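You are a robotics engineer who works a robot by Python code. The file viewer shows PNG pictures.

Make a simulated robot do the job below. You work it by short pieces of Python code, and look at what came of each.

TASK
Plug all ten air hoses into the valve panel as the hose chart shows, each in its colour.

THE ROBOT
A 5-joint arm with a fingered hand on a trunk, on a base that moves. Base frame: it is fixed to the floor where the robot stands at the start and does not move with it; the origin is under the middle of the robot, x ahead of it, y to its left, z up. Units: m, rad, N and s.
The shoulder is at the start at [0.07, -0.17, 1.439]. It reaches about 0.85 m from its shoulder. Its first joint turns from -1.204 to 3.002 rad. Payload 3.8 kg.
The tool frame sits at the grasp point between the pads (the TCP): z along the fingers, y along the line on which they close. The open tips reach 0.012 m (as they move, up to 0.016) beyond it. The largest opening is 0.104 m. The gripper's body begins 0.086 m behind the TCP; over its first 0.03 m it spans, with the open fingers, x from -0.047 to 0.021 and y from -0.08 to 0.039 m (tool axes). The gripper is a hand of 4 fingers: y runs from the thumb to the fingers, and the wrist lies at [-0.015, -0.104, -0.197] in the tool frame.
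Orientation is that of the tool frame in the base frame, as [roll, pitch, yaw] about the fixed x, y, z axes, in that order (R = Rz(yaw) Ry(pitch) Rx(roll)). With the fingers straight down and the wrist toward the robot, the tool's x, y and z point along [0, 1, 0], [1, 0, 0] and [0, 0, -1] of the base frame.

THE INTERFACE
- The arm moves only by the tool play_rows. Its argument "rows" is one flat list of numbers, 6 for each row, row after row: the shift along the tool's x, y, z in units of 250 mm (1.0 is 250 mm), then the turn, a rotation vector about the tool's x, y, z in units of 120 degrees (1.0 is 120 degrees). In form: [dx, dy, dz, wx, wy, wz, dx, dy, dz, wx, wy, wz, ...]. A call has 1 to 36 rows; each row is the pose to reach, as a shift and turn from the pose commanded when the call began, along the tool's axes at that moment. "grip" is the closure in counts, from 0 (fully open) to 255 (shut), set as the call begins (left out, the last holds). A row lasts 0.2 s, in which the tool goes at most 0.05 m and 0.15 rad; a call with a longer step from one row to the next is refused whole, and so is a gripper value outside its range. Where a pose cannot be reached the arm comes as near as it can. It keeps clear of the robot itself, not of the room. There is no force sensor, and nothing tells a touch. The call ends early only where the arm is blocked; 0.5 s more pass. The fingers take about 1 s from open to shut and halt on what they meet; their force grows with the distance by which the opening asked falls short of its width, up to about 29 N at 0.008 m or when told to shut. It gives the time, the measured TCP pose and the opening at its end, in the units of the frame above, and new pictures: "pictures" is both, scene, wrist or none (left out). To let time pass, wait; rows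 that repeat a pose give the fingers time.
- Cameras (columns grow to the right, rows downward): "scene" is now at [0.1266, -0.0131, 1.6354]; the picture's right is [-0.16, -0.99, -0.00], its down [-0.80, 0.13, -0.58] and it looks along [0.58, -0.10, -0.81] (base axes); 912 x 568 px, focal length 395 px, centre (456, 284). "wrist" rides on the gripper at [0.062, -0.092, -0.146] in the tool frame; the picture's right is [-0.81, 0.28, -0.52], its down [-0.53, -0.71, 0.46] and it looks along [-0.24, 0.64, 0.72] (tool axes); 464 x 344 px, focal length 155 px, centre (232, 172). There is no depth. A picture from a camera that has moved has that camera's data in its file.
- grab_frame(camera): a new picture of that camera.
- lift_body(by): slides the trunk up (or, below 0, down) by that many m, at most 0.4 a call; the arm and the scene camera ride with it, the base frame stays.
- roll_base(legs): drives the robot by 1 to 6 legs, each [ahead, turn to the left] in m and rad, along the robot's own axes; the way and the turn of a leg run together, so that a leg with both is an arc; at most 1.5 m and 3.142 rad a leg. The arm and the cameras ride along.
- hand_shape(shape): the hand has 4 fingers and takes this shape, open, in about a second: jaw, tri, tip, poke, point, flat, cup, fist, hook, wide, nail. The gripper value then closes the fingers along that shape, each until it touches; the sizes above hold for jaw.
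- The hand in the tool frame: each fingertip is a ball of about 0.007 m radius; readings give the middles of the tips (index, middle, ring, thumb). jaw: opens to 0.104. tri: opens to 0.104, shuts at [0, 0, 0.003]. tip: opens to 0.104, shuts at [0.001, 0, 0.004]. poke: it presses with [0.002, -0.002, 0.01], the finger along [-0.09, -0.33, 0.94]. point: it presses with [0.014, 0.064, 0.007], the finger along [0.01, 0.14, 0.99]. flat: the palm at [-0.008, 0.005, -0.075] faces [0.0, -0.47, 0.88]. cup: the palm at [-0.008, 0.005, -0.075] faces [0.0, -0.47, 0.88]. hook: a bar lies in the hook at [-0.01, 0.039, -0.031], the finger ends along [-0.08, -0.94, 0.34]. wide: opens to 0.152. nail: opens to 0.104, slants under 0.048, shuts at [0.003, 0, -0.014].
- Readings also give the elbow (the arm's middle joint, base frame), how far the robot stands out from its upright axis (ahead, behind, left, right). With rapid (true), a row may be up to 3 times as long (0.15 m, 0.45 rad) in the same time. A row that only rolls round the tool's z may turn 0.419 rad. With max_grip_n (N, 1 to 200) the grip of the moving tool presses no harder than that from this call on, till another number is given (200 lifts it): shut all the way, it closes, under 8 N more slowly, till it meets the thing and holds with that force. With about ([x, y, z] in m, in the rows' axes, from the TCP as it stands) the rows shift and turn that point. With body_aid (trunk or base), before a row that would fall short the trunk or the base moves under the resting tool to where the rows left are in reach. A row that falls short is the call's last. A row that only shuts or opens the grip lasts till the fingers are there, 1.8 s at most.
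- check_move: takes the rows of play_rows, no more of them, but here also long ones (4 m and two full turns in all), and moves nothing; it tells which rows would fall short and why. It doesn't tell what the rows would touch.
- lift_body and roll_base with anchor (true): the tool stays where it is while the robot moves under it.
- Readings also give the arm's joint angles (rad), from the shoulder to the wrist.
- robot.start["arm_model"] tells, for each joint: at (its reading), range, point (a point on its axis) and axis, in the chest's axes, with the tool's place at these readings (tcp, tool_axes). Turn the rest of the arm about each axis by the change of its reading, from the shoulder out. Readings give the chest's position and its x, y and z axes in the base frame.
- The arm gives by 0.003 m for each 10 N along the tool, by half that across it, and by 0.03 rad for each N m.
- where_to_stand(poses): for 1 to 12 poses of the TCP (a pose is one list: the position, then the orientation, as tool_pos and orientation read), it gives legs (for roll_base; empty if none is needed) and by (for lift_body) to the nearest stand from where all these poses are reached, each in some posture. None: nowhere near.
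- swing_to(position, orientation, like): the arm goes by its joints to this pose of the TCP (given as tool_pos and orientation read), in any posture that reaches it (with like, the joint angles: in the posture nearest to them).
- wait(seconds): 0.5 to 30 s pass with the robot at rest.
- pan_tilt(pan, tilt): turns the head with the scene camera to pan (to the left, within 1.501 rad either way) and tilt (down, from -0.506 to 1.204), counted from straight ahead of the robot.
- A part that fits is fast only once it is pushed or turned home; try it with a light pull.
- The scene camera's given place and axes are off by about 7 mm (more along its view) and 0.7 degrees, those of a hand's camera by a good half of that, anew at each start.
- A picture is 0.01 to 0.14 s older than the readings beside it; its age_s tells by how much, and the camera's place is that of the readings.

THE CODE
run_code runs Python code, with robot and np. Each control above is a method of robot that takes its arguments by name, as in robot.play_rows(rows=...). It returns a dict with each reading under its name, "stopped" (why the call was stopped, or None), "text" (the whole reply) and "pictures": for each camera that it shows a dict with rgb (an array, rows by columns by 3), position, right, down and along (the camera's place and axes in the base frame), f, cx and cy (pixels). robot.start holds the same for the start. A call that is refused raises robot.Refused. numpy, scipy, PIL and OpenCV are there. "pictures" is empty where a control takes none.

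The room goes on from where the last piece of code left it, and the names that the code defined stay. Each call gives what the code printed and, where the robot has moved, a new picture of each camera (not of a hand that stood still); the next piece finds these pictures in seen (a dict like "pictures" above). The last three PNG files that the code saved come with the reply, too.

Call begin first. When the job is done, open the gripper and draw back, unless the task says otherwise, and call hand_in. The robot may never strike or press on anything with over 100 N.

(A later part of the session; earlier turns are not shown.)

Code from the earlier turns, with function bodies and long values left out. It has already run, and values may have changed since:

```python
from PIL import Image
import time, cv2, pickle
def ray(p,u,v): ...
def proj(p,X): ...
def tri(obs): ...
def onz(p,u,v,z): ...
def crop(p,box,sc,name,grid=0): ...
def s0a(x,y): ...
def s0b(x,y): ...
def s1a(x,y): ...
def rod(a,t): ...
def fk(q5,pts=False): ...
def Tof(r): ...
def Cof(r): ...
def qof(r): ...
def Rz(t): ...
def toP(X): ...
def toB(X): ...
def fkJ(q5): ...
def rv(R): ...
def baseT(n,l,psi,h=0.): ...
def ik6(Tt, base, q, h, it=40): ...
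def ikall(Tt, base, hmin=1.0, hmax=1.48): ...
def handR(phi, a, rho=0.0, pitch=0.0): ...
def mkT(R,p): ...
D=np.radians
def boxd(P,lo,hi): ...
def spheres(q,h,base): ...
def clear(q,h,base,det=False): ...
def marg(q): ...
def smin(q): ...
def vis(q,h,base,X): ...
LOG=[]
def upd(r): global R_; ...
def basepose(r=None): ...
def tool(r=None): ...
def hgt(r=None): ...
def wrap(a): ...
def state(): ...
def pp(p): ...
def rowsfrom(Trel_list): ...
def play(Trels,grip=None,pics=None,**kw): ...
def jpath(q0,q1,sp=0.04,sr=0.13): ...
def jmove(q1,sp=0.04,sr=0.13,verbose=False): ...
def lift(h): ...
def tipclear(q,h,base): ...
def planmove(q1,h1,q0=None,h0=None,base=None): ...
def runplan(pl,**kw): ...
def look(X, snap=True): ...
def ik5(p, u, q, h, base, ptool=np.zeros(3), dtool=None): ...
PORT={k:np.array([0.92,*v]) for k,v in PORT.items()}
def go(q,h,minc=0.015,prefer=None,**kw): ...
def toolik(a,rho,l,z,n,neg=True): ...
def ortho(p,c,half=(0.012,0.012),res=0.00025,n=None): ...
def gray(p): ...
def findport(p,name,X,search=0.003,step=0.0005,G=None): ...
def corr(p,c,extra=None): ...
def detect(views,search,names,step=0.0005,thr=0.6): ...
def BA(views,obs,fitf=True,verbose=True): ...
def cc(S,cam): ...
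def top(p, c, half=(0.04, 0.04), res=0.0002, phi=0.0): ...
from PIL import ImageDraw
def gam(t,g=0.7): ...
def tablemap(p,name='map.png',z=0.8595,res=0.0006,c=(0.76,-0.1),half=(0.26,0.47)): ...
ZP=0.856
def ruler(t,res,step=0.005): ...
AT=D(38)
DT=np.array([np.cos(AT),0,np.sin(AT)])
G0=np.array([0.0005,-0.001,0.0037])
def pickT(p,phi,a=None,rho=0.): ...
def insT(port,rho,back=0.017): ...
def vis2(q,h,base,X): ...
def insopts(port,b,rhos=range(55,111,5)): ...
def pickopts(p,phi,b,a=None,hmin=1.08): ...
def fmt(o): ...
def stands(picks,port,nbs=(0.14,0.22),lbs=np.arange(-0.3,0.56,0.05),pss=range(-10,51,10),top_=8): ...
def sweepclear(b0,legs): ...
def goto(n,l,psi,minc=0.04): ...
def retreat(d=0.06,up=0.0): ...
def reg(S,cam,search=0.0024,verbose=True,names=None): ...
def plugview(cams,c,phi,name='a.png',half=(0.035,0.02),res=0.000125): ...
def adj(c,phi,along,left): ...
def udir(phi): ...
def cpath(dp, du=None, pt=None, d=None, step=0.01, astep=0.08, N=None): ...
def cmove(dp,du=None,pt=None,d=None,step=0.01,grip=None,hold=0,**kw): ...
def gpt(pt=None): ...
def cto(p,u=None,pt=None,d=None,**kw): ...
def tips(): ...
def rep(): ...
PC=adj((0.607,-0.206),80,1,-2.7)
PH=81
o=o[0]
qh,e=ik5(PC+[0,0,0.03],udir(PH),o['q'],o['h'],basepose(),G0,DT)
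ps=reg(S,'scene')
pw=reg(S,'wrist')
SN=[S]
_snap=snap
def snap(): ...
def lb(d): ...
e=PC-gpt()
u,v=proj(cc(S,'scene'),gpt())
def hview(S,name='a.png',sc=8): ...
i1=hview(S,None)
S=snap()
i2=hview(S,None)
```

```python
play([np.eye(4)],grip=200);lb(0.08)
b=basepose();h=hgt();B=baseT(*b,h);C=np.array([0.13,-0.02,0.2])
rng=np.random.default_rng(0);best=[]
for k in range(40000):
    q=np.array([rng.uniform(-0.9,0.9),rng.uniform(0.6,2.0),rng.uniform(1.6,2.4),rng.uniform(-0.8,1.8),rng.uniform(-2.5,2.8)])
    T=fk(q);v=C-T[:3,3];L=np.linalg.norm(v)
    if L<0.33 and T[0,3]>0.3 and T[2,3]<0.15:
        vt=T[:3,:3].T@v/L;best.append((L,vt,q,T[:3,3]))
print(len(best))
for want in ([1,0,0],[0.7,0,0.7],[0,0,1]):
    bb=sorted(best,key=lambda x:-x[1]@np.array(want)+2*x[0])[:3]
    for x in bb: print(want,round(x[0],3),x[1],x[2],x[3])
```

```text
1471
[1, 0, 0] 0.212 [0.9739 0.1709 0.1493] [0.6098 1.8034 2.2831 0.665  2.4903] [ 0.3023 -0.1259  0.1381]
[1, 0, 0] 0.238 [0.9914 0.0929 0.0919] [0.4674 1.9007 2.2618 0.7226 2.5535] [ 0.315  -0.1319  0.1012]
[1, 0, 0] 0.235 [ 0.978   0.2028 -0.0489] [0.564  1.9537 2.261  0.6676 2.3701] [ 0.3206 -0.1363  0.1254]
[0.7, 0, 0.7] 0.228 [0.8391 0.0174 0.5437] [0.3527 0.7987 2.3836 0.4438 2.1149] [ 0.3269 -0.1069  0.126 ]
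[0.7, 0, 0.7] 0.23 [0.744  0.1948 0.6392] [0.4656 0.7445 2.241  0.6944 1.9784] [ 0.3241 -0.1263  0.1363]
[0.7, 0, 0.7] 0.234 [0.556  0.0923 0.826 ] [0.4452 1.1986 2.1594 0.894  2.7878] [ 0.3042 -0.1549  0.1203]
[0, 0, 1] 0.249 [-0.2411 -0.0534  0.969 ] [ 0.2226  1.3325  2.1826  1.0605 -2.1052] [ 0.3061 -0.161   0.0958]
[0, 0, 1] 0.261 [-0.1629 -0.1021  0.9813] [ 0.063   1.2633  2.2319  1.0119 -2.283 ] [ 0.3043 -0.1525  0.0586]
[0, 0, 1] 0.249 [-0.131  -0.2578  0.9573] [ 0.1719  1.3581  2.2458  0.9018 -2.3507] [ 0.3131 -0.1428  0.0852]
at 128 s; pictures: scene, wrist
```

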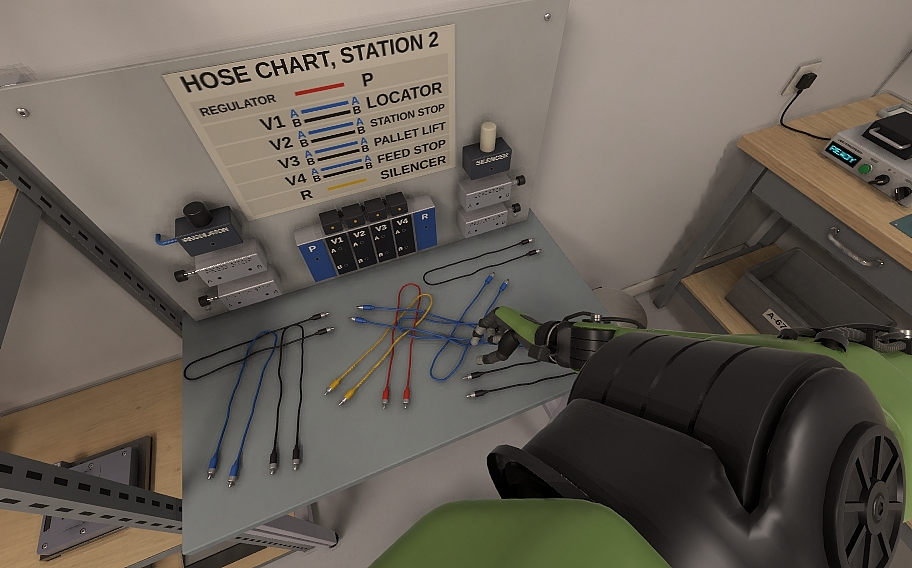

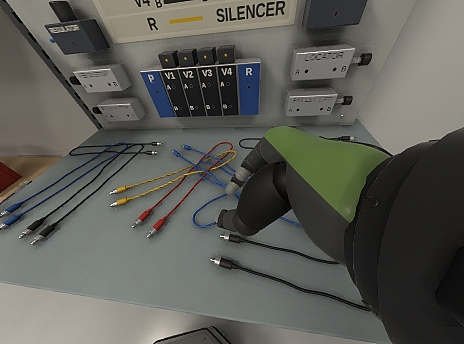

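```python
QS=np.array([0.4674,1.9007,2.2618,0.7226,2.5535])
print(go(QS,hgt()));state()
r=look(tool()[:3,3]);
def side(S,half=(0.065,0.05),res=0.0002,c=(0,0,-0.025)):
    # view on the tool's y-z plane: y to the right, z down
    T=S['T'];p=cc(S,'scene');y=np.arange(-half[0],half[0],res);z=np.arange(-half[1],half[1],res);Y,Z=np.meshgrid(y+c[1],z+c[2])
    X=np.stack([0*Y+c[0],Y,Z],-1)@T[:3,:3].T+T[:3,3];uv=proj(p,X).astype(np.float32)
    im=Image.fromarray(gam(cv2.remap(p['rgb'],uv[...,0],uv[...,1],cv2.INTER_CUBIC)));d=ImageDraw.Draw(im)
    for f in np.array(S['r']['fingertips'])[[0,3]]:
        x_,y_=(f[1]-c[1]+half[0])/res,(f[2]-c[2]+half[1])/res;r=0.007/res;d.ellipse([x_-r,y_-r,x_+r,y_+r],outline=(0,255,0))
    for k in range(-7,3): d.text((2,(k*0.01-c[2]+half[1])/res-5),'- %d'%(k*10),fill=(255,255,0))
    return np.array(im)
ims=[]
for sh,gs in(('tip',(195,225)),('nail',(195,225)),('tri',(225,)),('jaw',(225,))):
    upd(robot.hand_shape(shape=sh))
    for g in gs:
        play([np.eye(4)],grip=g);print(sh,g,R_['width'],R_['fingertips']);ims.append(side(_snap()))
Image.fromarray(np.vstack([np.hstack(ims[:3]),np.hstack(ims[3:])])).save('a.png')
```

```text
True
t=132 base n 0.205 l -0.038 psi 17.8 h 1.415 q [0.483 1.901 2.264 0.721 2.569] tcp [ 0.5424 -0.0673  1.521 ] w 0.022 out [0.374, 0.272, 0.309, 0.569]
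tip 195 0.0238 [[0.0001, 0.0179, 0.0047], [-0.0089, -0.0038, -0.0471], [-0.025, -0.0067, -0.0548], [0.0008, -0.0189, 0.0028]]
tip 225 0.0121 [[0.0012, 0.0111, 0.0033], [-0.0089, -0.0038, -0.0471], [-0.0251, -0.0082, -0.0559], [0.001, -0.0119, 0.0026]]
nail 195 0.0252 [[0.0026, 0.0182, -0.0137], [-0.0089, -0.0038, -0.0471], [-0.025, -0.007, -0.0548], [0.0022, -0.0195, -0.0153]]
nail 225 0.0121 [[0.004, 0.0127, -0.0138], [-0.0089, -0.0038, -0.0471], [-0.025, -0.007, -0.0548], [0.0028, -0.0137, -0.0151]]
tri 225 0.0128 [[0.0081, 0.0129, 0.0036], [-0.0086, 0.0136, 0.0042], [-0.025, -0.007, -0.0548], [-0.0002, -0.0141, 0.003]]
jaw 225 0.0119 [[0.0062, 0.0135, 0.0049], [-0.0108, 0.0129, 0.0042], [-0.0276, 0.0144, 0.0007], [0.0007, -0.013, 0.003]]
at 148 s; pictures: scene, wrist, a.png
```

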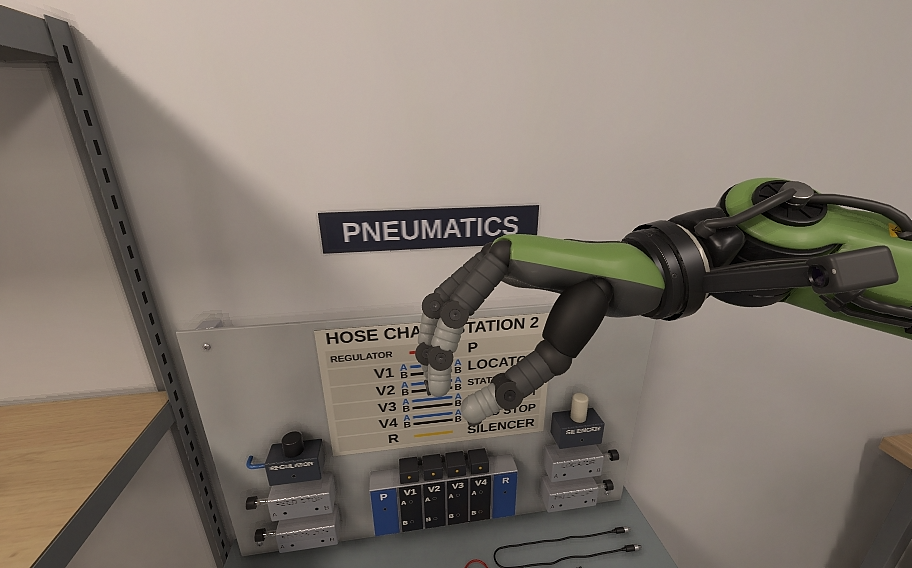

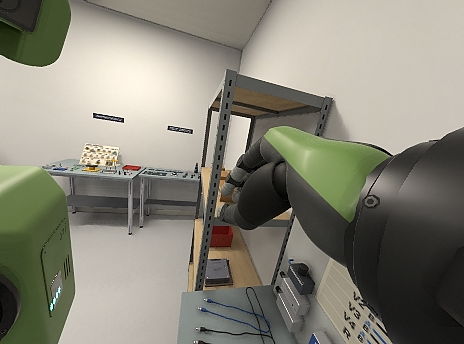

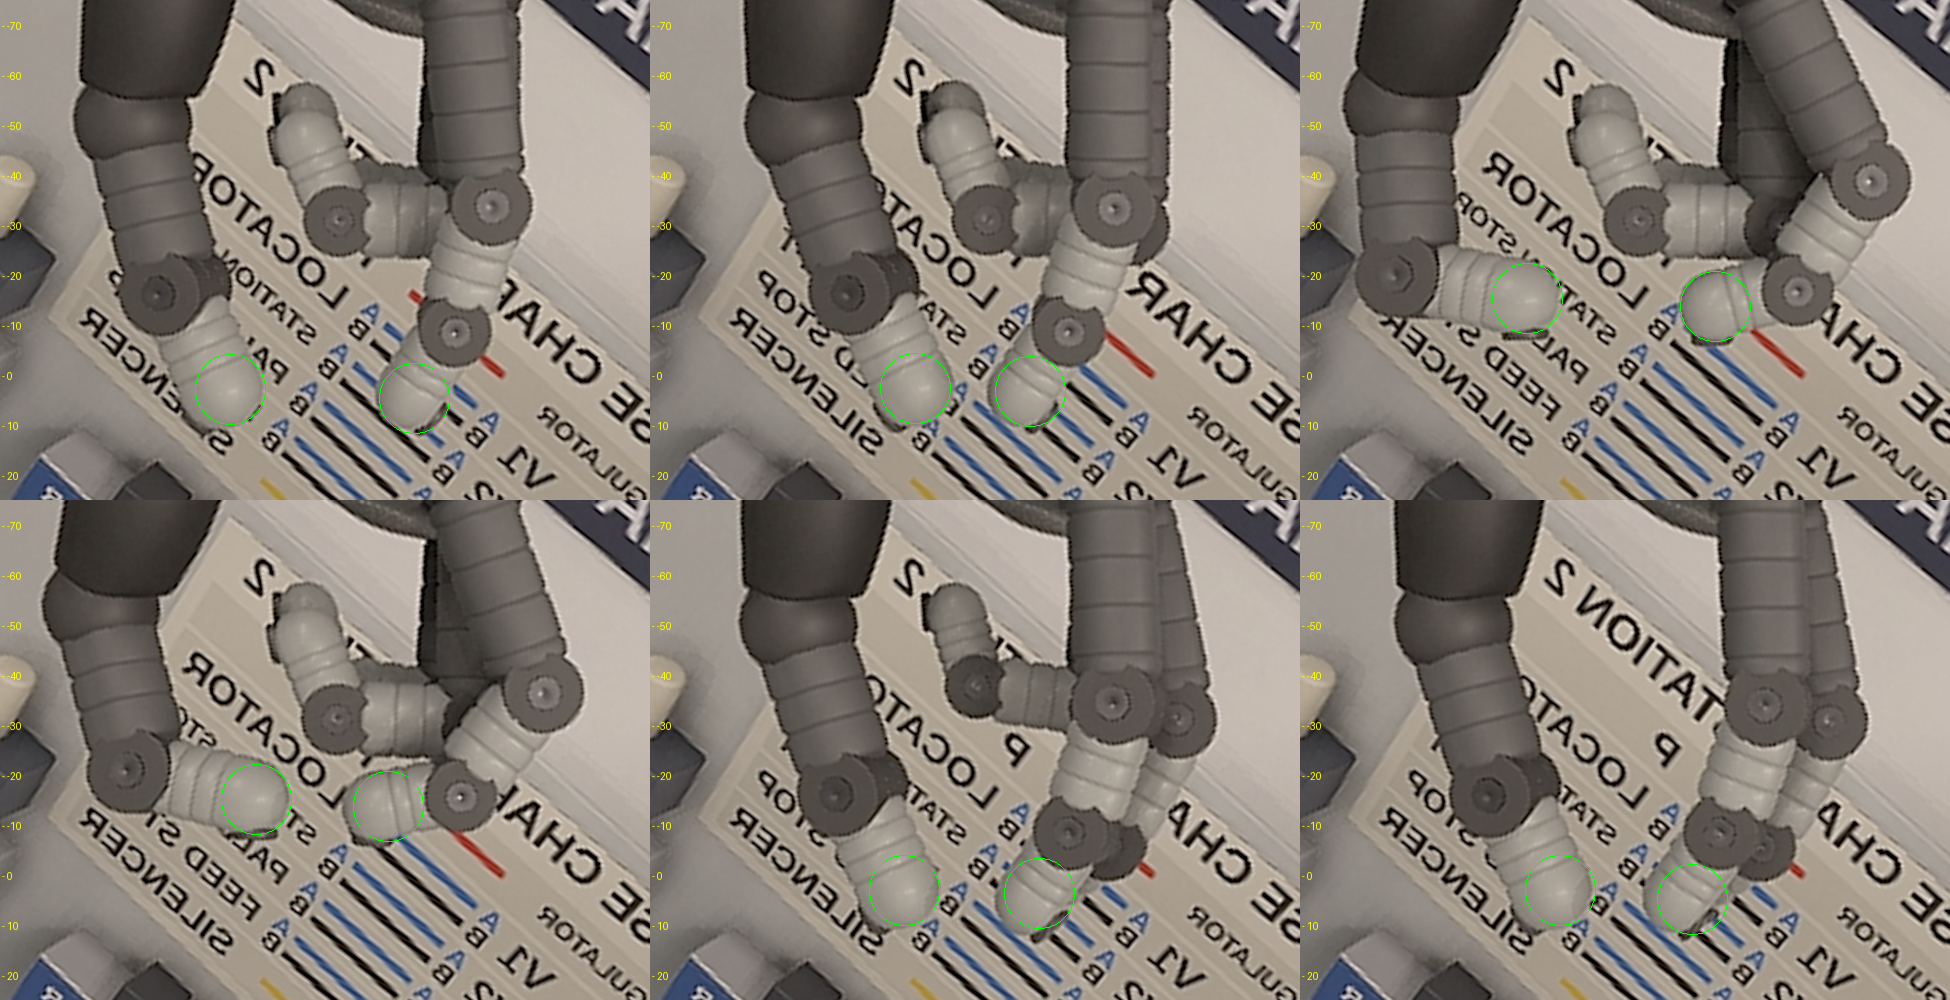

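```python
upd(robot.hand_shape(shape='tip'));play([np.eye(4)],grip=198)
o=pickopts(PC+[0,0,0.002],D(PH),basepose())[0]
print(go(o['q'],o['h']+0.06));rep()
look(PC+[0.1,0,0.05]);S=snap();ps=reg(S,'scene');pw=cc(S,'wrist')
plugview([ps,pw],PC,PH)
```

```text
True
G [ 0.7203 -0.1047  1.1458] phi 104.9 pitch 17.3 ytilt 22.7 h 1.364 w 0.0223 tips [-0.0001  0.0193  0.0033 -0.0005 -0.0206  0.0025] tipz [1.1534 1.1381]
scene ['REG', 'SIL', 'P', 'R', 'FA', 'FB', 'SA', 'SB', 'LA', 'LB', 'V1A', 'V1B', 'V2A', 'V2B', 'V3B', 'V4B'] raw off mm [-0.02  0.49] pose [ 0.5  0.1  0.2 -0.1 -0.4 -0.5] rms 0.09
at 157 s; pictures: scene, wrist, a.png
```

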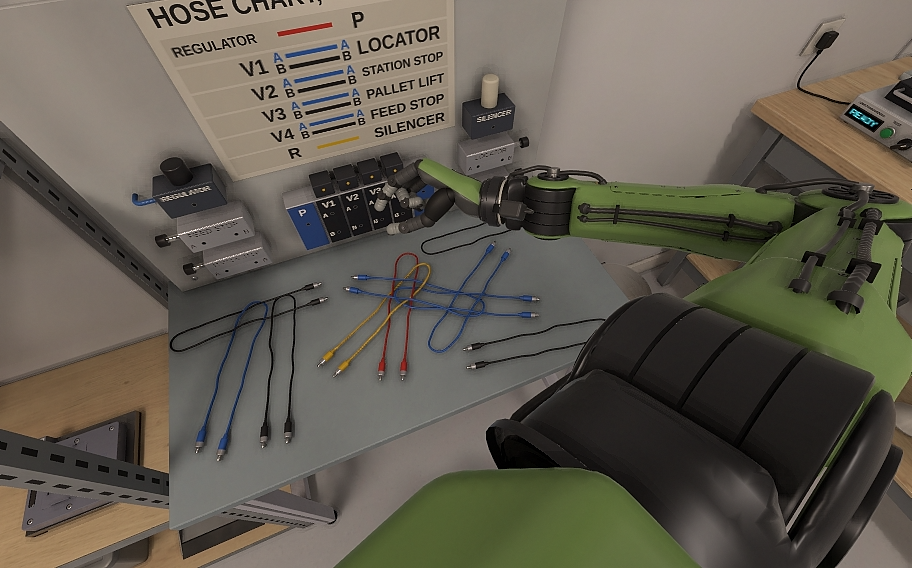

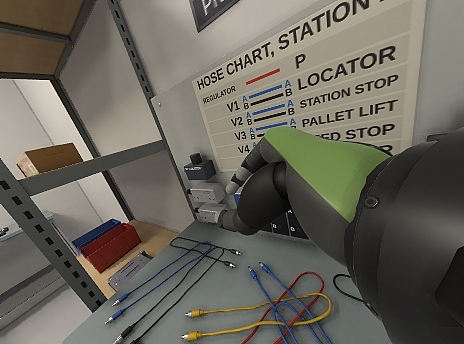

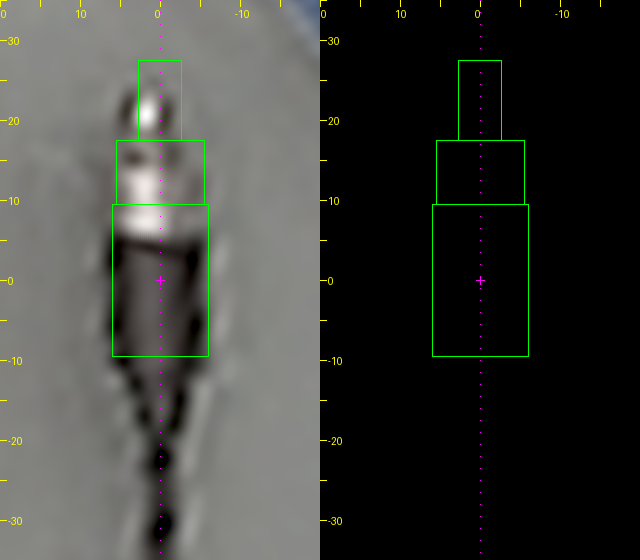

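```python
print([{k:l[k] for k in('clock','joint angles','stopped')} for l in LOG[-5:]])
KEYS=('clock','tool_pos','orientation','width','shape','fingertips','joint angles','elbow','trunk travel','robot x','stands out','chest','head pan')
def upd(r):
    global R_
    R_=r;LOG.append({k:v for k,v in r.items() if k not in('pictures',)})
    if r.get('stopped'): print('STOPPED:',r['stopped'])
    ex=[l for l in r['text'].split('\n') if l.strip() and not l.startswith(KEYS)]
    if ex: print('NOTE:',ex)
    return r
def jmove(q1,sp=0.04,sr=0.13,verbose=False):
    q1=np.array(q1,float);short=0
    for k in range(10):
        q0=qof(R_);path=jpath(q0,q1,sp,sr);Ti=np.linalg.inv(fk(q0));rel=[];done=True
        for q in path:
            T=Ti@fk(q)
            if len(rel)>=36 or np.linalg.norm(rv(T[:3,:3]))>2.0: done=False;break
            rel.append(T);ql=q
        h0=hgt();r=play(rel)
        if verbose: state()
        if r['stopped']: return False
        err=np.abs(qof(R_)-ql).max()
        if err>0.06:
            print('jmove off: at',qof(R_),'wanted',ql,'dh %.3f'%(hgt()-h0));short+=1
            if short>=2 or abs(hgt()-h0)>0.01: return False
        elif done: return True
print(go(o['q'],o['h']+0.06));state();rep()
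```

```text
[{'clock': 151.0, 'joint angles': [0.482, 1.899, 0.0, 2.264, 0.0, 0.721, 2.569], 'stopped': None}, {'clock': 152.6, 'joint angles': [-0.068, 1.517, 0.0, 2.187, 0.0, 0.286, 2.22], 'stopped': None}, {'clock': 153.7, 'joint angles': [-0.065, 1.517, 0.0, 2.19, 0.0, 0.284, 2.224], 'stopped': None}, {'clock': 155.8, 'joint angles': [-0.398, 1.267, 0.0, 2.14, 0.0, 0.017, 2.004], 'stopped': None}, {'clock': 157.2, 'joint angles': [-0.398, 1.267, 0.0, 2.14, 0.0, 0.017, 2.002], 'stopped': None}]
NOTE: ["out of reach, approached as far as the arm can: row 3 (row 3: the arm can't take that pose from this posture; short by 0.039 m and 0.087 rad)", "joints allow a turn about the tool's z of: [0.0, -0.175]"]
jmove off: at [-0.527  1.194  2.124 -0.084  1.934] wanted [-0.8062  0.9829  2.0823 -0.3082  1.7496] dh -0.001
NOTE: ["joints allow a turn about the tool's z of: [0.0, -0.175]"]
NOTE: ["joints allow a turn about the tool's z of: [0.0, -0.349]"]
True
t=160 base n 0.205 l -0.036 psi 17.8 h 1.364 q [-0.806  0.991  2.087 -0.319  1.752] tcp [ 0.6112 -0.2084  0.922 ] w 0.0223 out [0.371, 0.272, 0.309, 0.532]
G [ 0.6106 -0.2056  0.9194] phi 81.0 pitch -0.4 ytilt -0.0 h 1.364 w 0.0223 tips [-0.0001  0.0193  0.0033 -0.0005 -0.0206  0.0025] tipz [0.9193 0.9197]
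at 160 s; pictures: scene, wrist
```

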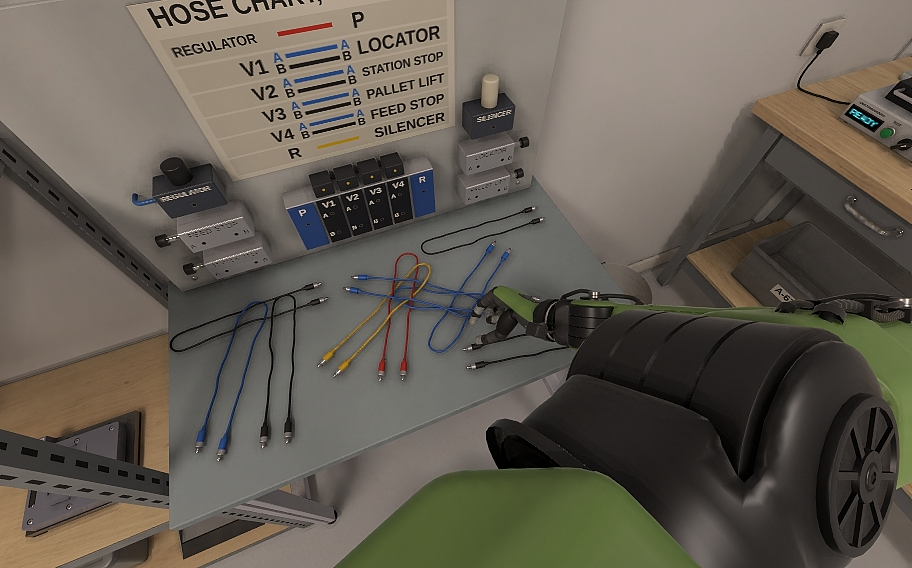

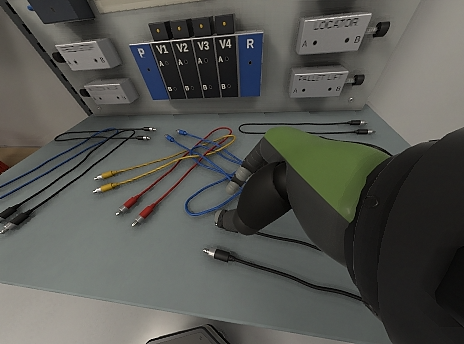

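```python
KEYS=KEYS+('joints allow',)
PC=adj(PC,PH,-3.5,0.8);PH=83
def descend(PC,PH,zt=0.8565,a=None):
    d=DT if a is None else np.array([np.cos(a),0,np.sin(a)])
    lb(0.868-gpt()[2]);e=PC-gpt();T=tool()
    cmove([e[0],e[1],0],udir(PH)-T[:3,:3]@d,d=d);rep()
    z=(gpt()[2]+0.868)/2;lb(zt-z);rep()
descend(PC,PH)
play([np.eye(4)],grip=255,max_grip_n=5);rep()
S=snap();i1=hview(S,None)
lb(0.01);rep();lb(0.02);rep()
S=snap();i2=hview(S,None)
Image.fromarray(np.vstack([i1,i2])).save('a.png')
```

```text
G [ 0.6091 -0.207   0.8681] phi 83.5 pitch 0.2 ytilt 0.1 h 1.313 w 0.0223 tips [-0.0001  0.0193  0.0033 -0.0005 -0.0206  0.0025] tipz [0.8681 0.8684]
G [ 0.6101 -0.2083  0.8592] phi 83.3 pitch 0.3 ytilt 0.4 h 1.304 w 0.0228 tips [ 0.0002  0.0185  0.0036  0.0024 -0.0203  0.0032] tipz [0.8592 0.8606]
G [ 0.6104 -0.206   0.8589] phi 83.4 pitch 0.4 ytilt 0.5 h 1.304 w 0.0062 tips [ 0.001   0.0122  0.0057  0.0018 -0.0141  0.0041] tipz [0.8578 0.8593]
G [ 0.6098 -0.2085  0.8661] phi 83.2 pitch 0.1 ytilt 0.0 h 1.311 w 0.0028 tips [ 0.0027  0.0046  0.0045  0.0008 -0.0087  0.0021] tipz [0.8668 0.8675]
G [ 0.6094 -0.2082  0.8867] phi 83.2 pitch 0.1 ytilt 0.1 h 1.332 w 0.0001 tips [ 0.0018  0.0038  0.0043  0.0002 -0.0075  0.0026] tipz [0.887  0.8874]
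at 166 s; pictures: scene, wrist, a.png
```

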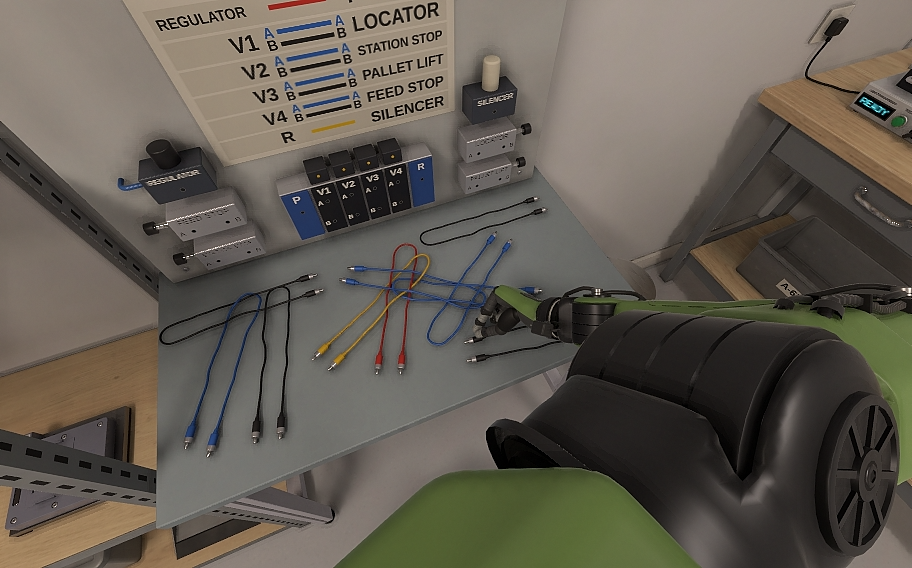

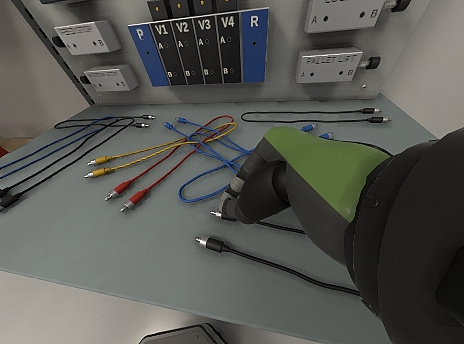

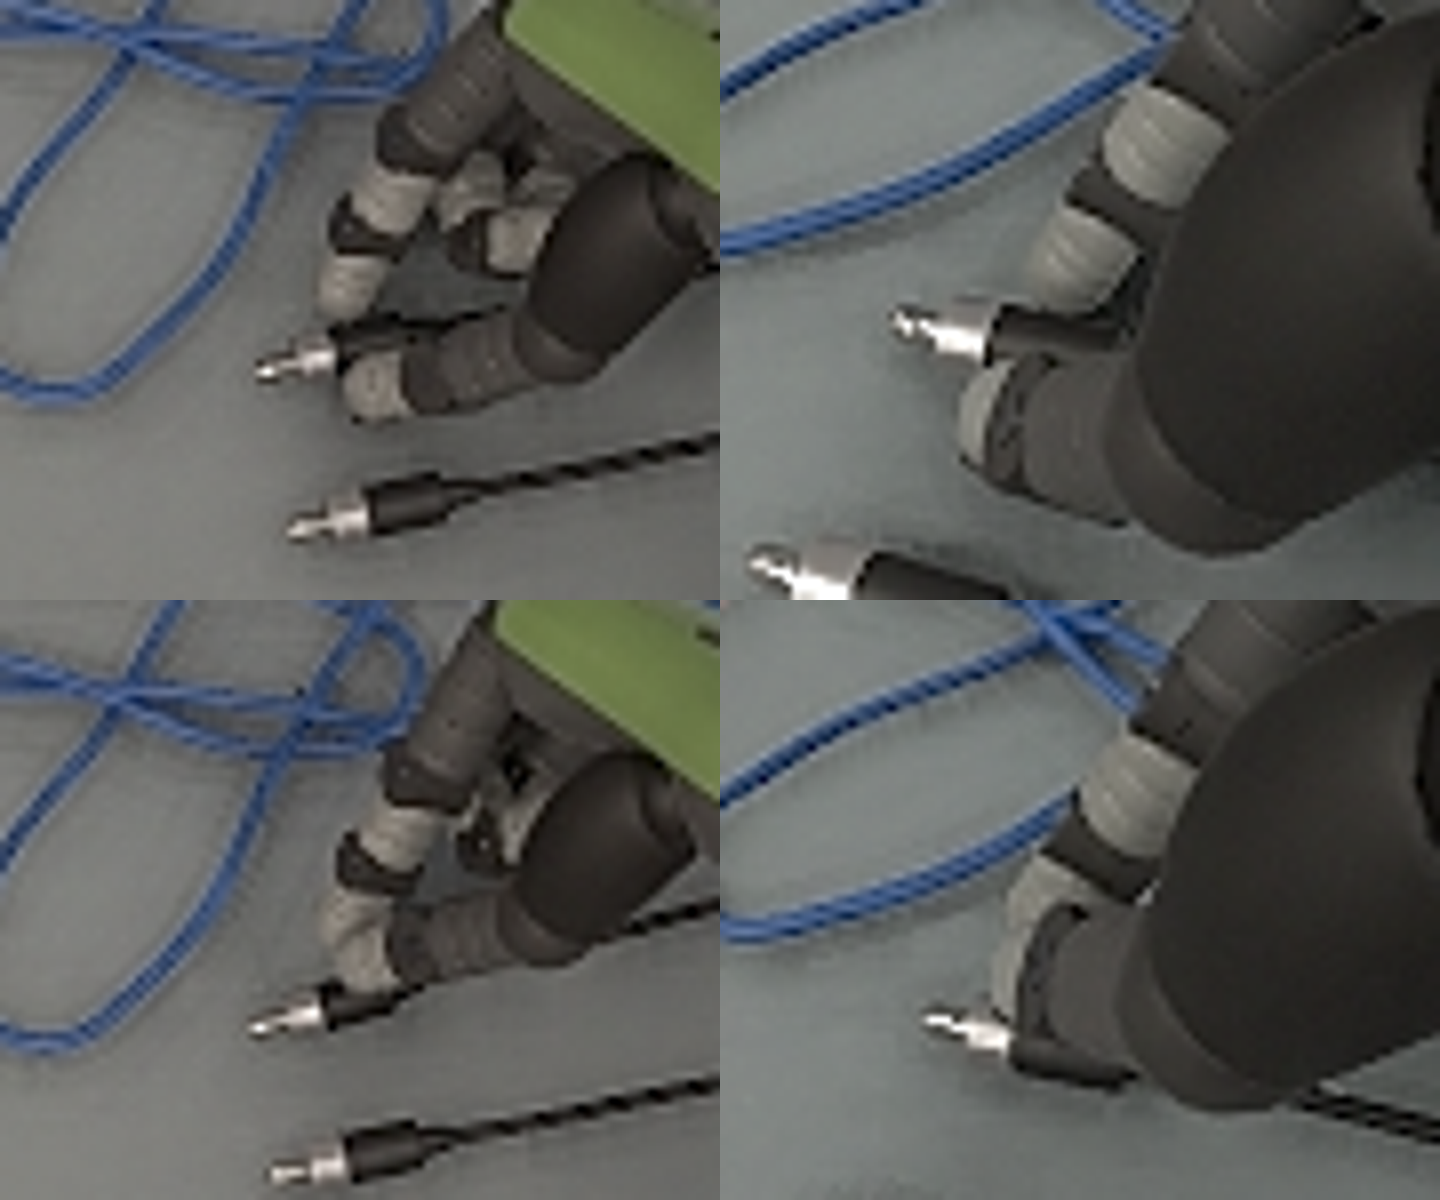

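```python
play([np.eye(4)],grip=200);lb(0.03)
upd(robot.hand_shape(shape='nail'));play([np.eye(4)],grip=200)
def settilt(a,g=None):
    global AT,DT,G0
    AT=D(a);DT=np.array([np.cos(AT),0,np.sin(AT)])
    if g is not None: G0=np.array(g)
settilt(20,[0.0028,-0.0006,-0.0145])
oo=pickopts(PC+[0,0,0.002],D(PH),basepose());print([fmt(x) for x in oo]);o=oo[0]
print(go(o['q'],o['h']+0.05));rep()
S=snap();ps=reg(S,'scene');pw=cc(S,'wrist')
plugview([ps,pw],PC,PH)
```

```text
[]
Traceback (most recent call last):
  File "code32", line 9, in <module>
    oo=pickopts(PC+[0,0,0.002],D(PH),basepose());print([fmt(x) for x in oo]);o=oo[0]
                                                                               ~~^^^
IndexError: list index out of range
at 171 s; pictures: scene, wrist
```

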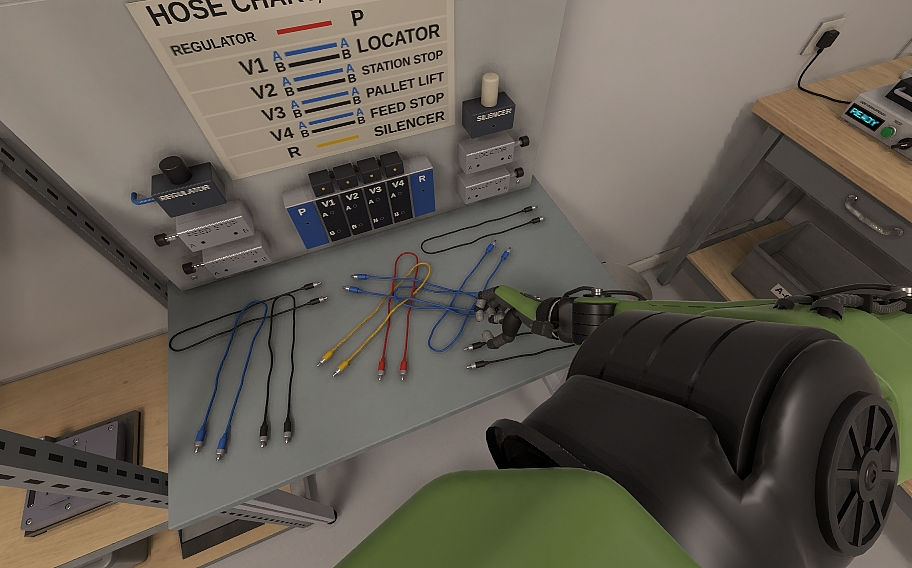

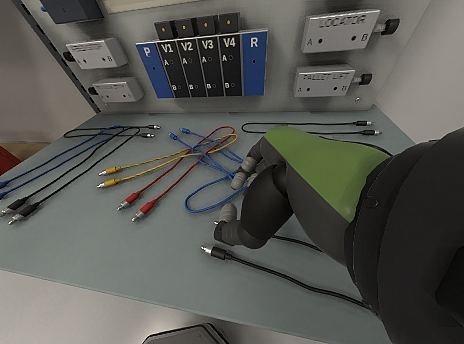

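```python
b=basepose()
for a in (0,10,20,25,30):
    for db in ((0,0,0),(0,0,-8),(0,0.06,0),(-0.05,0,0)):
        bb=(b[0]+db[0],b[1]+db[1],b[2]+D(db[2]))
        print(a,db,[(np.round(q,2).tolist(),round(h,3),round(smin(q),3)) for q,h in ikall(pickT(PC+[0,0,0.002],D(PH),D(a)),bb)])
```

```text
0 (0, 0, 0) [([-0.49, 0.51, 2.25, -1.22, 0.8], np.float64(1.309), np.float64(0.034))]
0 (0, 0, -8) [([-0.34, 0.3, 2.24, -1.29, 0.48], np.float64(1.3), np.float64(0.023))]
0 (0, 0.06, 0) [([-1.0, 1.67, 2.41, -1.1, 2.03], np.float64(1.235), np.float64(0.026)), ([-0.54, 0.55, 1.89, -0.81, 0.85], np.float64(1.403), np.float64(0.016))]
0 (-0.05, 0, 0) [([-0.33, 0.41, 1.94, -1.05, 0.68], np.float64(1.369), np.float64(0.027))]
10 (0, 0, 0) []
10 (0, 0, -8) []
10 (0, 0.06, 0) [([-0.88, 1.27, 2.25, -0.81, 1.71], np.float64(1.276), np.float64(0.03))]
10 (-0.05, 0, 0) [([-0.98, 2.07, 2.39, -0.96, 2.52], np.float64(1.198), np.float64(0.044))]
20 (0, 0, 0) [([-0.85, 1.35, 2.4, -0.84, 1.9], np.float64(1.227), np.float64(0.034))]
20 (0, 0, -8) []
20 (0, 0.06, 0) [([-0.85, 1.11, 2.08, -0.51, 1.66], np.float64(1.309), np.float64(0.046))]
20 (-0.05, 0, 0) [([-0.85, 1.7, 2.34, -0.78, 2.25], np.float64(1.2), np.float64(0.048))]
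25 (0, 0, 0) [([-0.83, 1.21, 2.31, -0.68, 1.81], np.float64(1.248), np.float64(0.04))]
25 (0, 0, -8) [([-0.79, 1.75, 2.5, -0.78, 2.26], np.float64(1.158), np.float64(0.047))]
25 (0, 0.06, 0) [([-0.84, 1.07, 2.01, -0.38, 1.67], np.float64(1.317), np.float64(0.056))]
25 (-0.05, 0, 0) [([-0.81, 1.55, 2.29, -0.67, 2.15], np.float64(1.209), np.float64(0.05))]
30 (0, 0, 0) [([-0.82, 1.12, 2.23, -0.53, 1.77], np.float64(1.264), np.float64(0.049))]
30 (0, 0, -8) [([-0.78, 1.6, 2.45, -0.66, 2.16], np.float64(1.169), np.float64(0.05))]
30 (0, 0.06, 0) [([-0.83, 1.04, 1.94, -0.24, 1.7], np.float64(1.322), np.float64(0.066))]
30 (-0.05, 0, 0) [([-0.79, 1.42, 2.23, -0.55, 2.08], np.float64(1.219), np.float64(0.055))]
at 171 s; pictures: none, as the robot has not moved
```

```python
def pickopts(p,phi,b,a=None,hmin=1.08,sm=0.025):
    return sorted([dict(q=q,h=h,c=clear(q,h,b),m=marg(q),s=smin(q)) for q,h in ikall(pickT(p,phi,a),b,hmin,1.44) if marg(q)>0.08 and clear(q,h,b)>-0.002 and smin(q)>sm],key=lambda o:-o['s'])
oo=pickopts(PC+[0,0,0.002],D(PH),basepose());print([fmt(x) for x in oo]);o=oo[0]
print(go(o['q'],o['h']+0.05));rep()
S=snap();ps=reg(S,'scene');pw=cc(S,'wrist')
plugview([ps,pw],PC,PH)
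```

```text
['q=[-0.85  1.35  2.4  -0.84  1.9 ] h=1.227 c=0.026 m=0.11 s=0.034']
True
G [ 0.6096 -0.2088  0.9079] phi 83.2 pitch 0.3 ytilt 0.0 h 1.279 w 0.0220 tips [ 0.0029  0.0186 -0.0128  0.0021 -0.0184 -0.014 ] tipz [0.9063 0.9071]
scene ['P', 'R', 'FA', 'FB', 'SA', 'SB', 'LA', 'LB', 'PA', 'PB', 'V1A', 'V1B', 'V2A', 'V2B', 'V3A', 'V3B', 'V4A', 'V4B'] raw off mm [-0.06  0.25] pose [ 0.1  0.1  0.1 -0.  -0.1 -0.4] rms 0.06
at 174 s; pictures: scene, wrist, a.png
```

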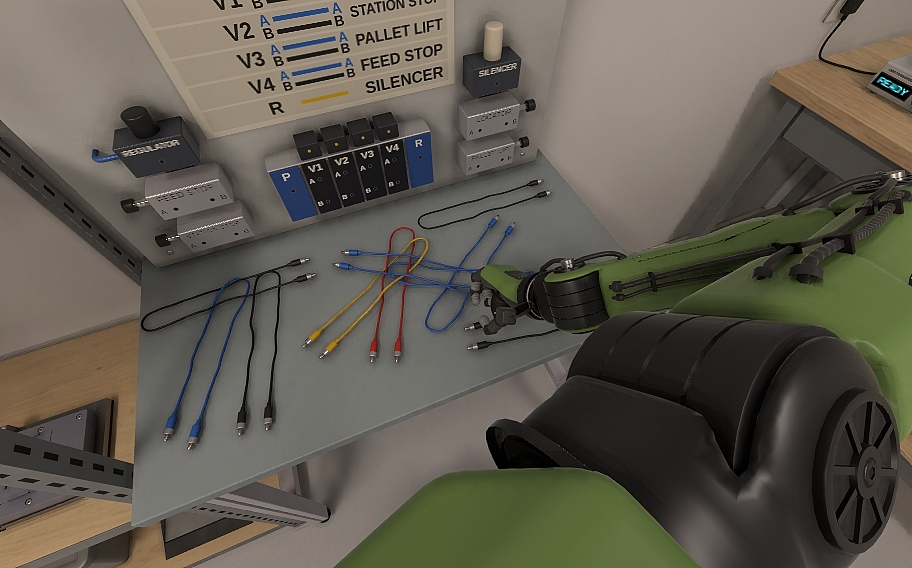

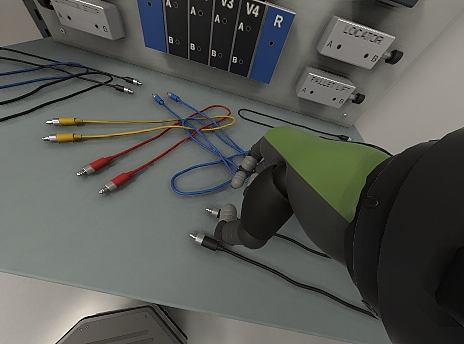

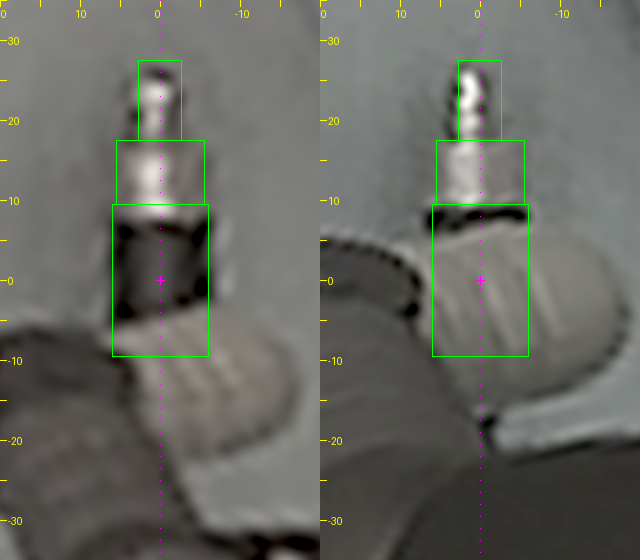

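```python
PCfar=adj(PC,PH,-1.5,0.3)
PC=adj((0.568,-0.2),80,1,-2);PH=82
plugview([ps,pw],PC,PH,'b.png')
b=basepose();oo=pickopts(PC+[0,0,0.002],D(PH),b);print([fmt(x) for x in oo])
if not oo:
    print(ikall(pickT(PC+[0,0,0.002],D(PH)),b))
    res=stands([(PC+[0,0,0.002],PH)],'PB')
```

```text
[]
[(array([-0.8388,  0.9933,  2.4188, -0.8665,  1.5552]), np.float64(1.2550233751836535))]
at 174 s; pictures: b.png
```

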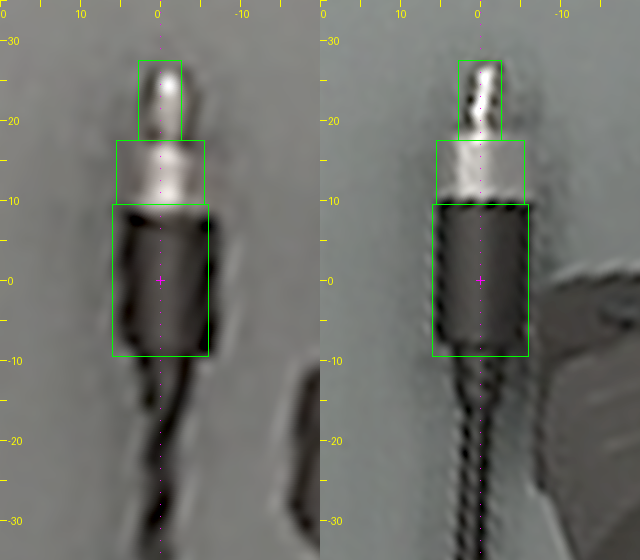

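```python
res=stands([(PC+[0,0,0.002],PH)],None)
for port in('PB','V2B'):
  for bb in[(0.22,PORT[port][1]+dl,D(ps)) for dl in(0.25,0.35,0.45) for ps in(20,30,40)]:
    print(port,np.round(bb,2),[(rho,round(h,2),round(smin(q),3),np.round(clear(q,h,bb,True)[0],3).item(),clear(q,h,bb,True)[2],round(vis2(q,h,bb,PORT[port]))) for rho in range(50,101,10) for q,h in ikall(insT(port,D(rho),0.017),bb,1.05,1.45) if q[4]<0 and marg(q)>0.1])
```

```text
3.21 n 0.22 l 0.25 psi -10 | q=[-0.84  1.77  1.81  0.07  1.96] h=1.217 c=0.026 m=0.31 s=0.106 ||  1 vis=5 m=0.3 s=0.1
3.21 n 0.22 l 0.30 psi -10 | q=[-0.84  1.77  1.63  0.24  1.96] h=1.212 c=0.026 m=0.31 s=0.105 ||  1 vis=5 m=0.3 s=0.1
3.21 n 0.22 l 0.35 psi -10 | q=[-0.84  1.78  1.45  0.43  1.98] h=1.195 c=0.026 m=0.315 s=0.1 ||  1 vis=5 m=0.3 s=0.1
3.20 n 0.22 l 0.20 psi -10 | q=[-0.83  1.79  1.99 -0.11  1.99] h=1.209 c=0.026 m=0.318 s=0.099 ||  1 vis=5 m=0.3 s=0.1
3.18 n 0.22 l 0.35 psi 20 | q=[-0.83  1.06  0.8   0.73  1.65] h=1.364 c=0.026 m=0.325 s=0.096 ||  1 vis=5 m=0.3 s=0.1
3.14 n 0.22 l 0.35 psi 10 | q=[-0.88  1.27  1.08  0.57  1.73] h=1.323 c=0.026 m=0.277 s=0.106 ||  1 vis=5 m=0.3 s=0.1
3.12 n 0.22 l 0.30 psi 10 | q=[-0.88  1.22  1.26  0.39  1.68] h=1.347 c=0.026 m=0.273 s=0.108 ||  1 vis=5 m=0.3 s=0.1
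3.12 n 0.22 l 0.30 psi 20 | q=[-0.82  1.    0.97  0.55  1.59] h=1.397 c=0.026 m=0.329 s=0.091 ||  1 vis=5 m=0.3 s=0.1
PB [ 0.22 -0.15  0.35] [(60, np.float64(1.21), np.float64(0.088), -0.018, 0, 5), (70, np.float64(1.15), np.float64(0.079), 0.005, 0, 3), (80, np.float64(1.07), np.float64(0.059), 0.01, 6, 7)]
PB [ 0.22 -0.15  0.52] [(70, np.float64(1.24), np.float64(0.092), 0.005, 0, 0), (80, np.float64(1.2), np.float64(0.089), 0.01, 6, -1), (90, np.float64(1.16), np.float64(0.085), 0.01, 6, 4), (100, np.float64(1.12), np.float64(0.082), 0.01, 6, 3)]
PB [ 0.22 -0.15  0.7 ] [(70, np.float64(1.3), np.float64(0.094), 0.005, 0, -2), (80, np.float64(1.27), np.float64(0.093), 0.01, 6, -4), (90, np.float64(1.24), np.float64(0.092), 0.01, 6, 0), (100, np.float64(1.21), np.float64(0.093), 0.01, 6, 0)]
PB [ 0.22 -0.05  0.35] [(60, np.float64(1.19), np.float64(0.073), -0.018, 0, 0), (70, np.float64(1.12), np.float64(0.057), 0.005, 0, 0)]
PB [ 0.22 -0.05  0.52] [(70, np.float64(1.21), np.float64(0.071), 0.005, 0, -4), (80, np.float64(1.15), np.float64(0.06), 0.01, 6, 2), (90, np.float64(1.08), np.float64(0.042), 0.01, 6, 0)]
PB [ 0.22 -0.05  0.7 ] [(70, np.float64(1.25), np.float64(0.07), 0.005, 0, -5), (80, np.float64(1.2), np.float64(0.059), 0.01, 6, -1), (90, np.float64(1.13), np.float64(0.044), 0.01, 6, -1)]
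PB [0.22 0.05 0.35] []
PB [0.22 0.05 0.52] []
PB [0.22 0.05 0.7 ] []
V2B [0.22 0.17 0.35] [(60, np.float64(1.23), np.float64(0.089), -0.007, 0, 5), (70, np.float64(1.17), np.float64(0.079), -0.021, 0, 3), (80, np.float64(1.09), np.float64(0.06), -0.022, 0, 7)]
V2B [0.22 0.17 0.52] [(70, np.float64(1.26), np.float64(0.092), -0.021, 0, 0), (80, np.float64(1.22), np.float64(0.089), -0.022, 0, -1), (90, np.float64(1.18), np.float64(0.086), -0.022, 0, 4), (100, np.float64(1.14), np.float64(0.082), -0.022, 0, 2)]
V2B [0.22 0.17 0.7 ] [(70, np.float64(1.32), np.float64(0.094), -0.021, 0, -2), (80, np.float64(1.29), np.float64(0.093), -0.022, 0, -4), (90, np.float64(1.26), np.float64(0.093), -0.022, 0, 0), (100, np.float64(1.23), np.float64(0.093), -0.022, 0, 0)]
V2B [0.22 0.27 0.35] [(60, np.float64(1.21), np.float64(0.073), -0.007, 0, 0), (70, np.float64(1.14), np.float64(0.058), -0.021, 0, 0)]
V2B [0.22 0.27 0.52] [(70, np.float64(1.22), np.float64(0.071), -0.021, 0, -4), (80, np.float64(1.17), np.float64(0.06), -0.022, 0, 1), (90, np.float64(1.1), np.float64(0.043), -0.022, 0, 0)]
V2B [0.22 0.27 0.7 ] [(70, np.float64(1.27), np.float64(0.071), -0.021, 0, -5), (80, np.float64(1.22), np.float64(0.06), -0.022, 0, -1), (90, np.float64(1.15), np.float64(0.045), -0.022, 0, -1), (100, np.float64(1.06), np.float64(0.016), -0.022, 0, 1)]
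V2B [0.22 0.37 0.35] []
V2B [0.22 0.37 0.52] []
V2B [0.22 0.37 0.7 ] []
at 174 s; pictures: none, as the robot has not moved
```

```python
lift(1.40)
goto(0.21,0.1,15)
oo=pickopts(PC+[0,0,0.002],D(PH),basepose());print([fmt(x) for x in oo]);o=oo[0]
play([np.eye(4)],grip=210)
print(go(o['q'],o['h']+0.04));rep();look(PC+[0.1,0,0.05])
descend(PC,PH,0.856)
S=snap();i0=hview(S,None)
play([np.eye(4)],grip=255,max_grip_n=5);rep()
S=snap();i1=hview(S,None)
cmove([0,0,0.016],step=0.004);rep();lb(0.02);rep()
S=snap();i2=hview(S,None)
Image.fromarray(np.vstack([i0,i1,i2])).save('a.png')
```

```text
t=186 base n 0.212 l 0.103 psi 14.2 h 1.397 q [-0.846  1.353  2.407 -0.84   1.901] tcp [ 0.6054 -0.0897  1.0139] w 0.022 out [0.39, 0.272, 0.309, 0.576]
['q=[-0.87  0.98  1.83 -0.23  1.5 ] h=1.366 c=0.026 m=0.286 s=0.061']
True
G [ 0.5706 -0.198   0.8889] phi 81.7 pitch 0.2 ytilt -0.1 h 1.397 w 0.0186 tips [ 0.0033  0.0178 -0.0138  0.0024 -0.017  -0.0157] tipz [0.8883 0.8899]
G [ 0.5697 -0.1993  0.8665] phi 82.4 pitch -0.1 ytilt -0.0 h 1.374 w 0.0186 tips [ 0.0033  0.0178 -0.0138  0.0024 -0.017  -0.0157] tipz [0.866  0.8675]
G [ 0.5712 -0.1989  0.8564] phi 82.2 pitch -0.3 ytilt 0.2 h 1.365 w 0.0186 tips [ 0.0026  0.0161 -0.0145  0.0026 -0.0161 -0.0159] tipz [0.8564 0.8576]
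G [ 0.5709 -0.1991  0.8569] phi 82.2 pitch -0.3 ytilt 0.1 h 1.365 w 0.0095 tips [ 0.0032  0.0093 -0.0129  0.0031 -0.0127 -0.0147] tipz [0.8555 0.8572]
G [ 0.5697 -0.1987  0.8723] phi 82.1 pitch -0.3 ytilt -3.4 h 1.365 w 0.0073 tips [ 0.0043  0.0095 -0.014   0.0031 -0.0127 -0.0147] tipz [0.8717 0.8733]
G [ 0.5695 -0.1995  0.8925] phi 82.1 pitch -0.3 ytilt -3.4 h 1.384 w 0.0074 tips [ 0.0043  0.0095 -0.014   0.0031 -0.0127 -0.0147] tipz [0.8919 0.8935]
at 195 s; pictures: scene, wrist, a.png
```

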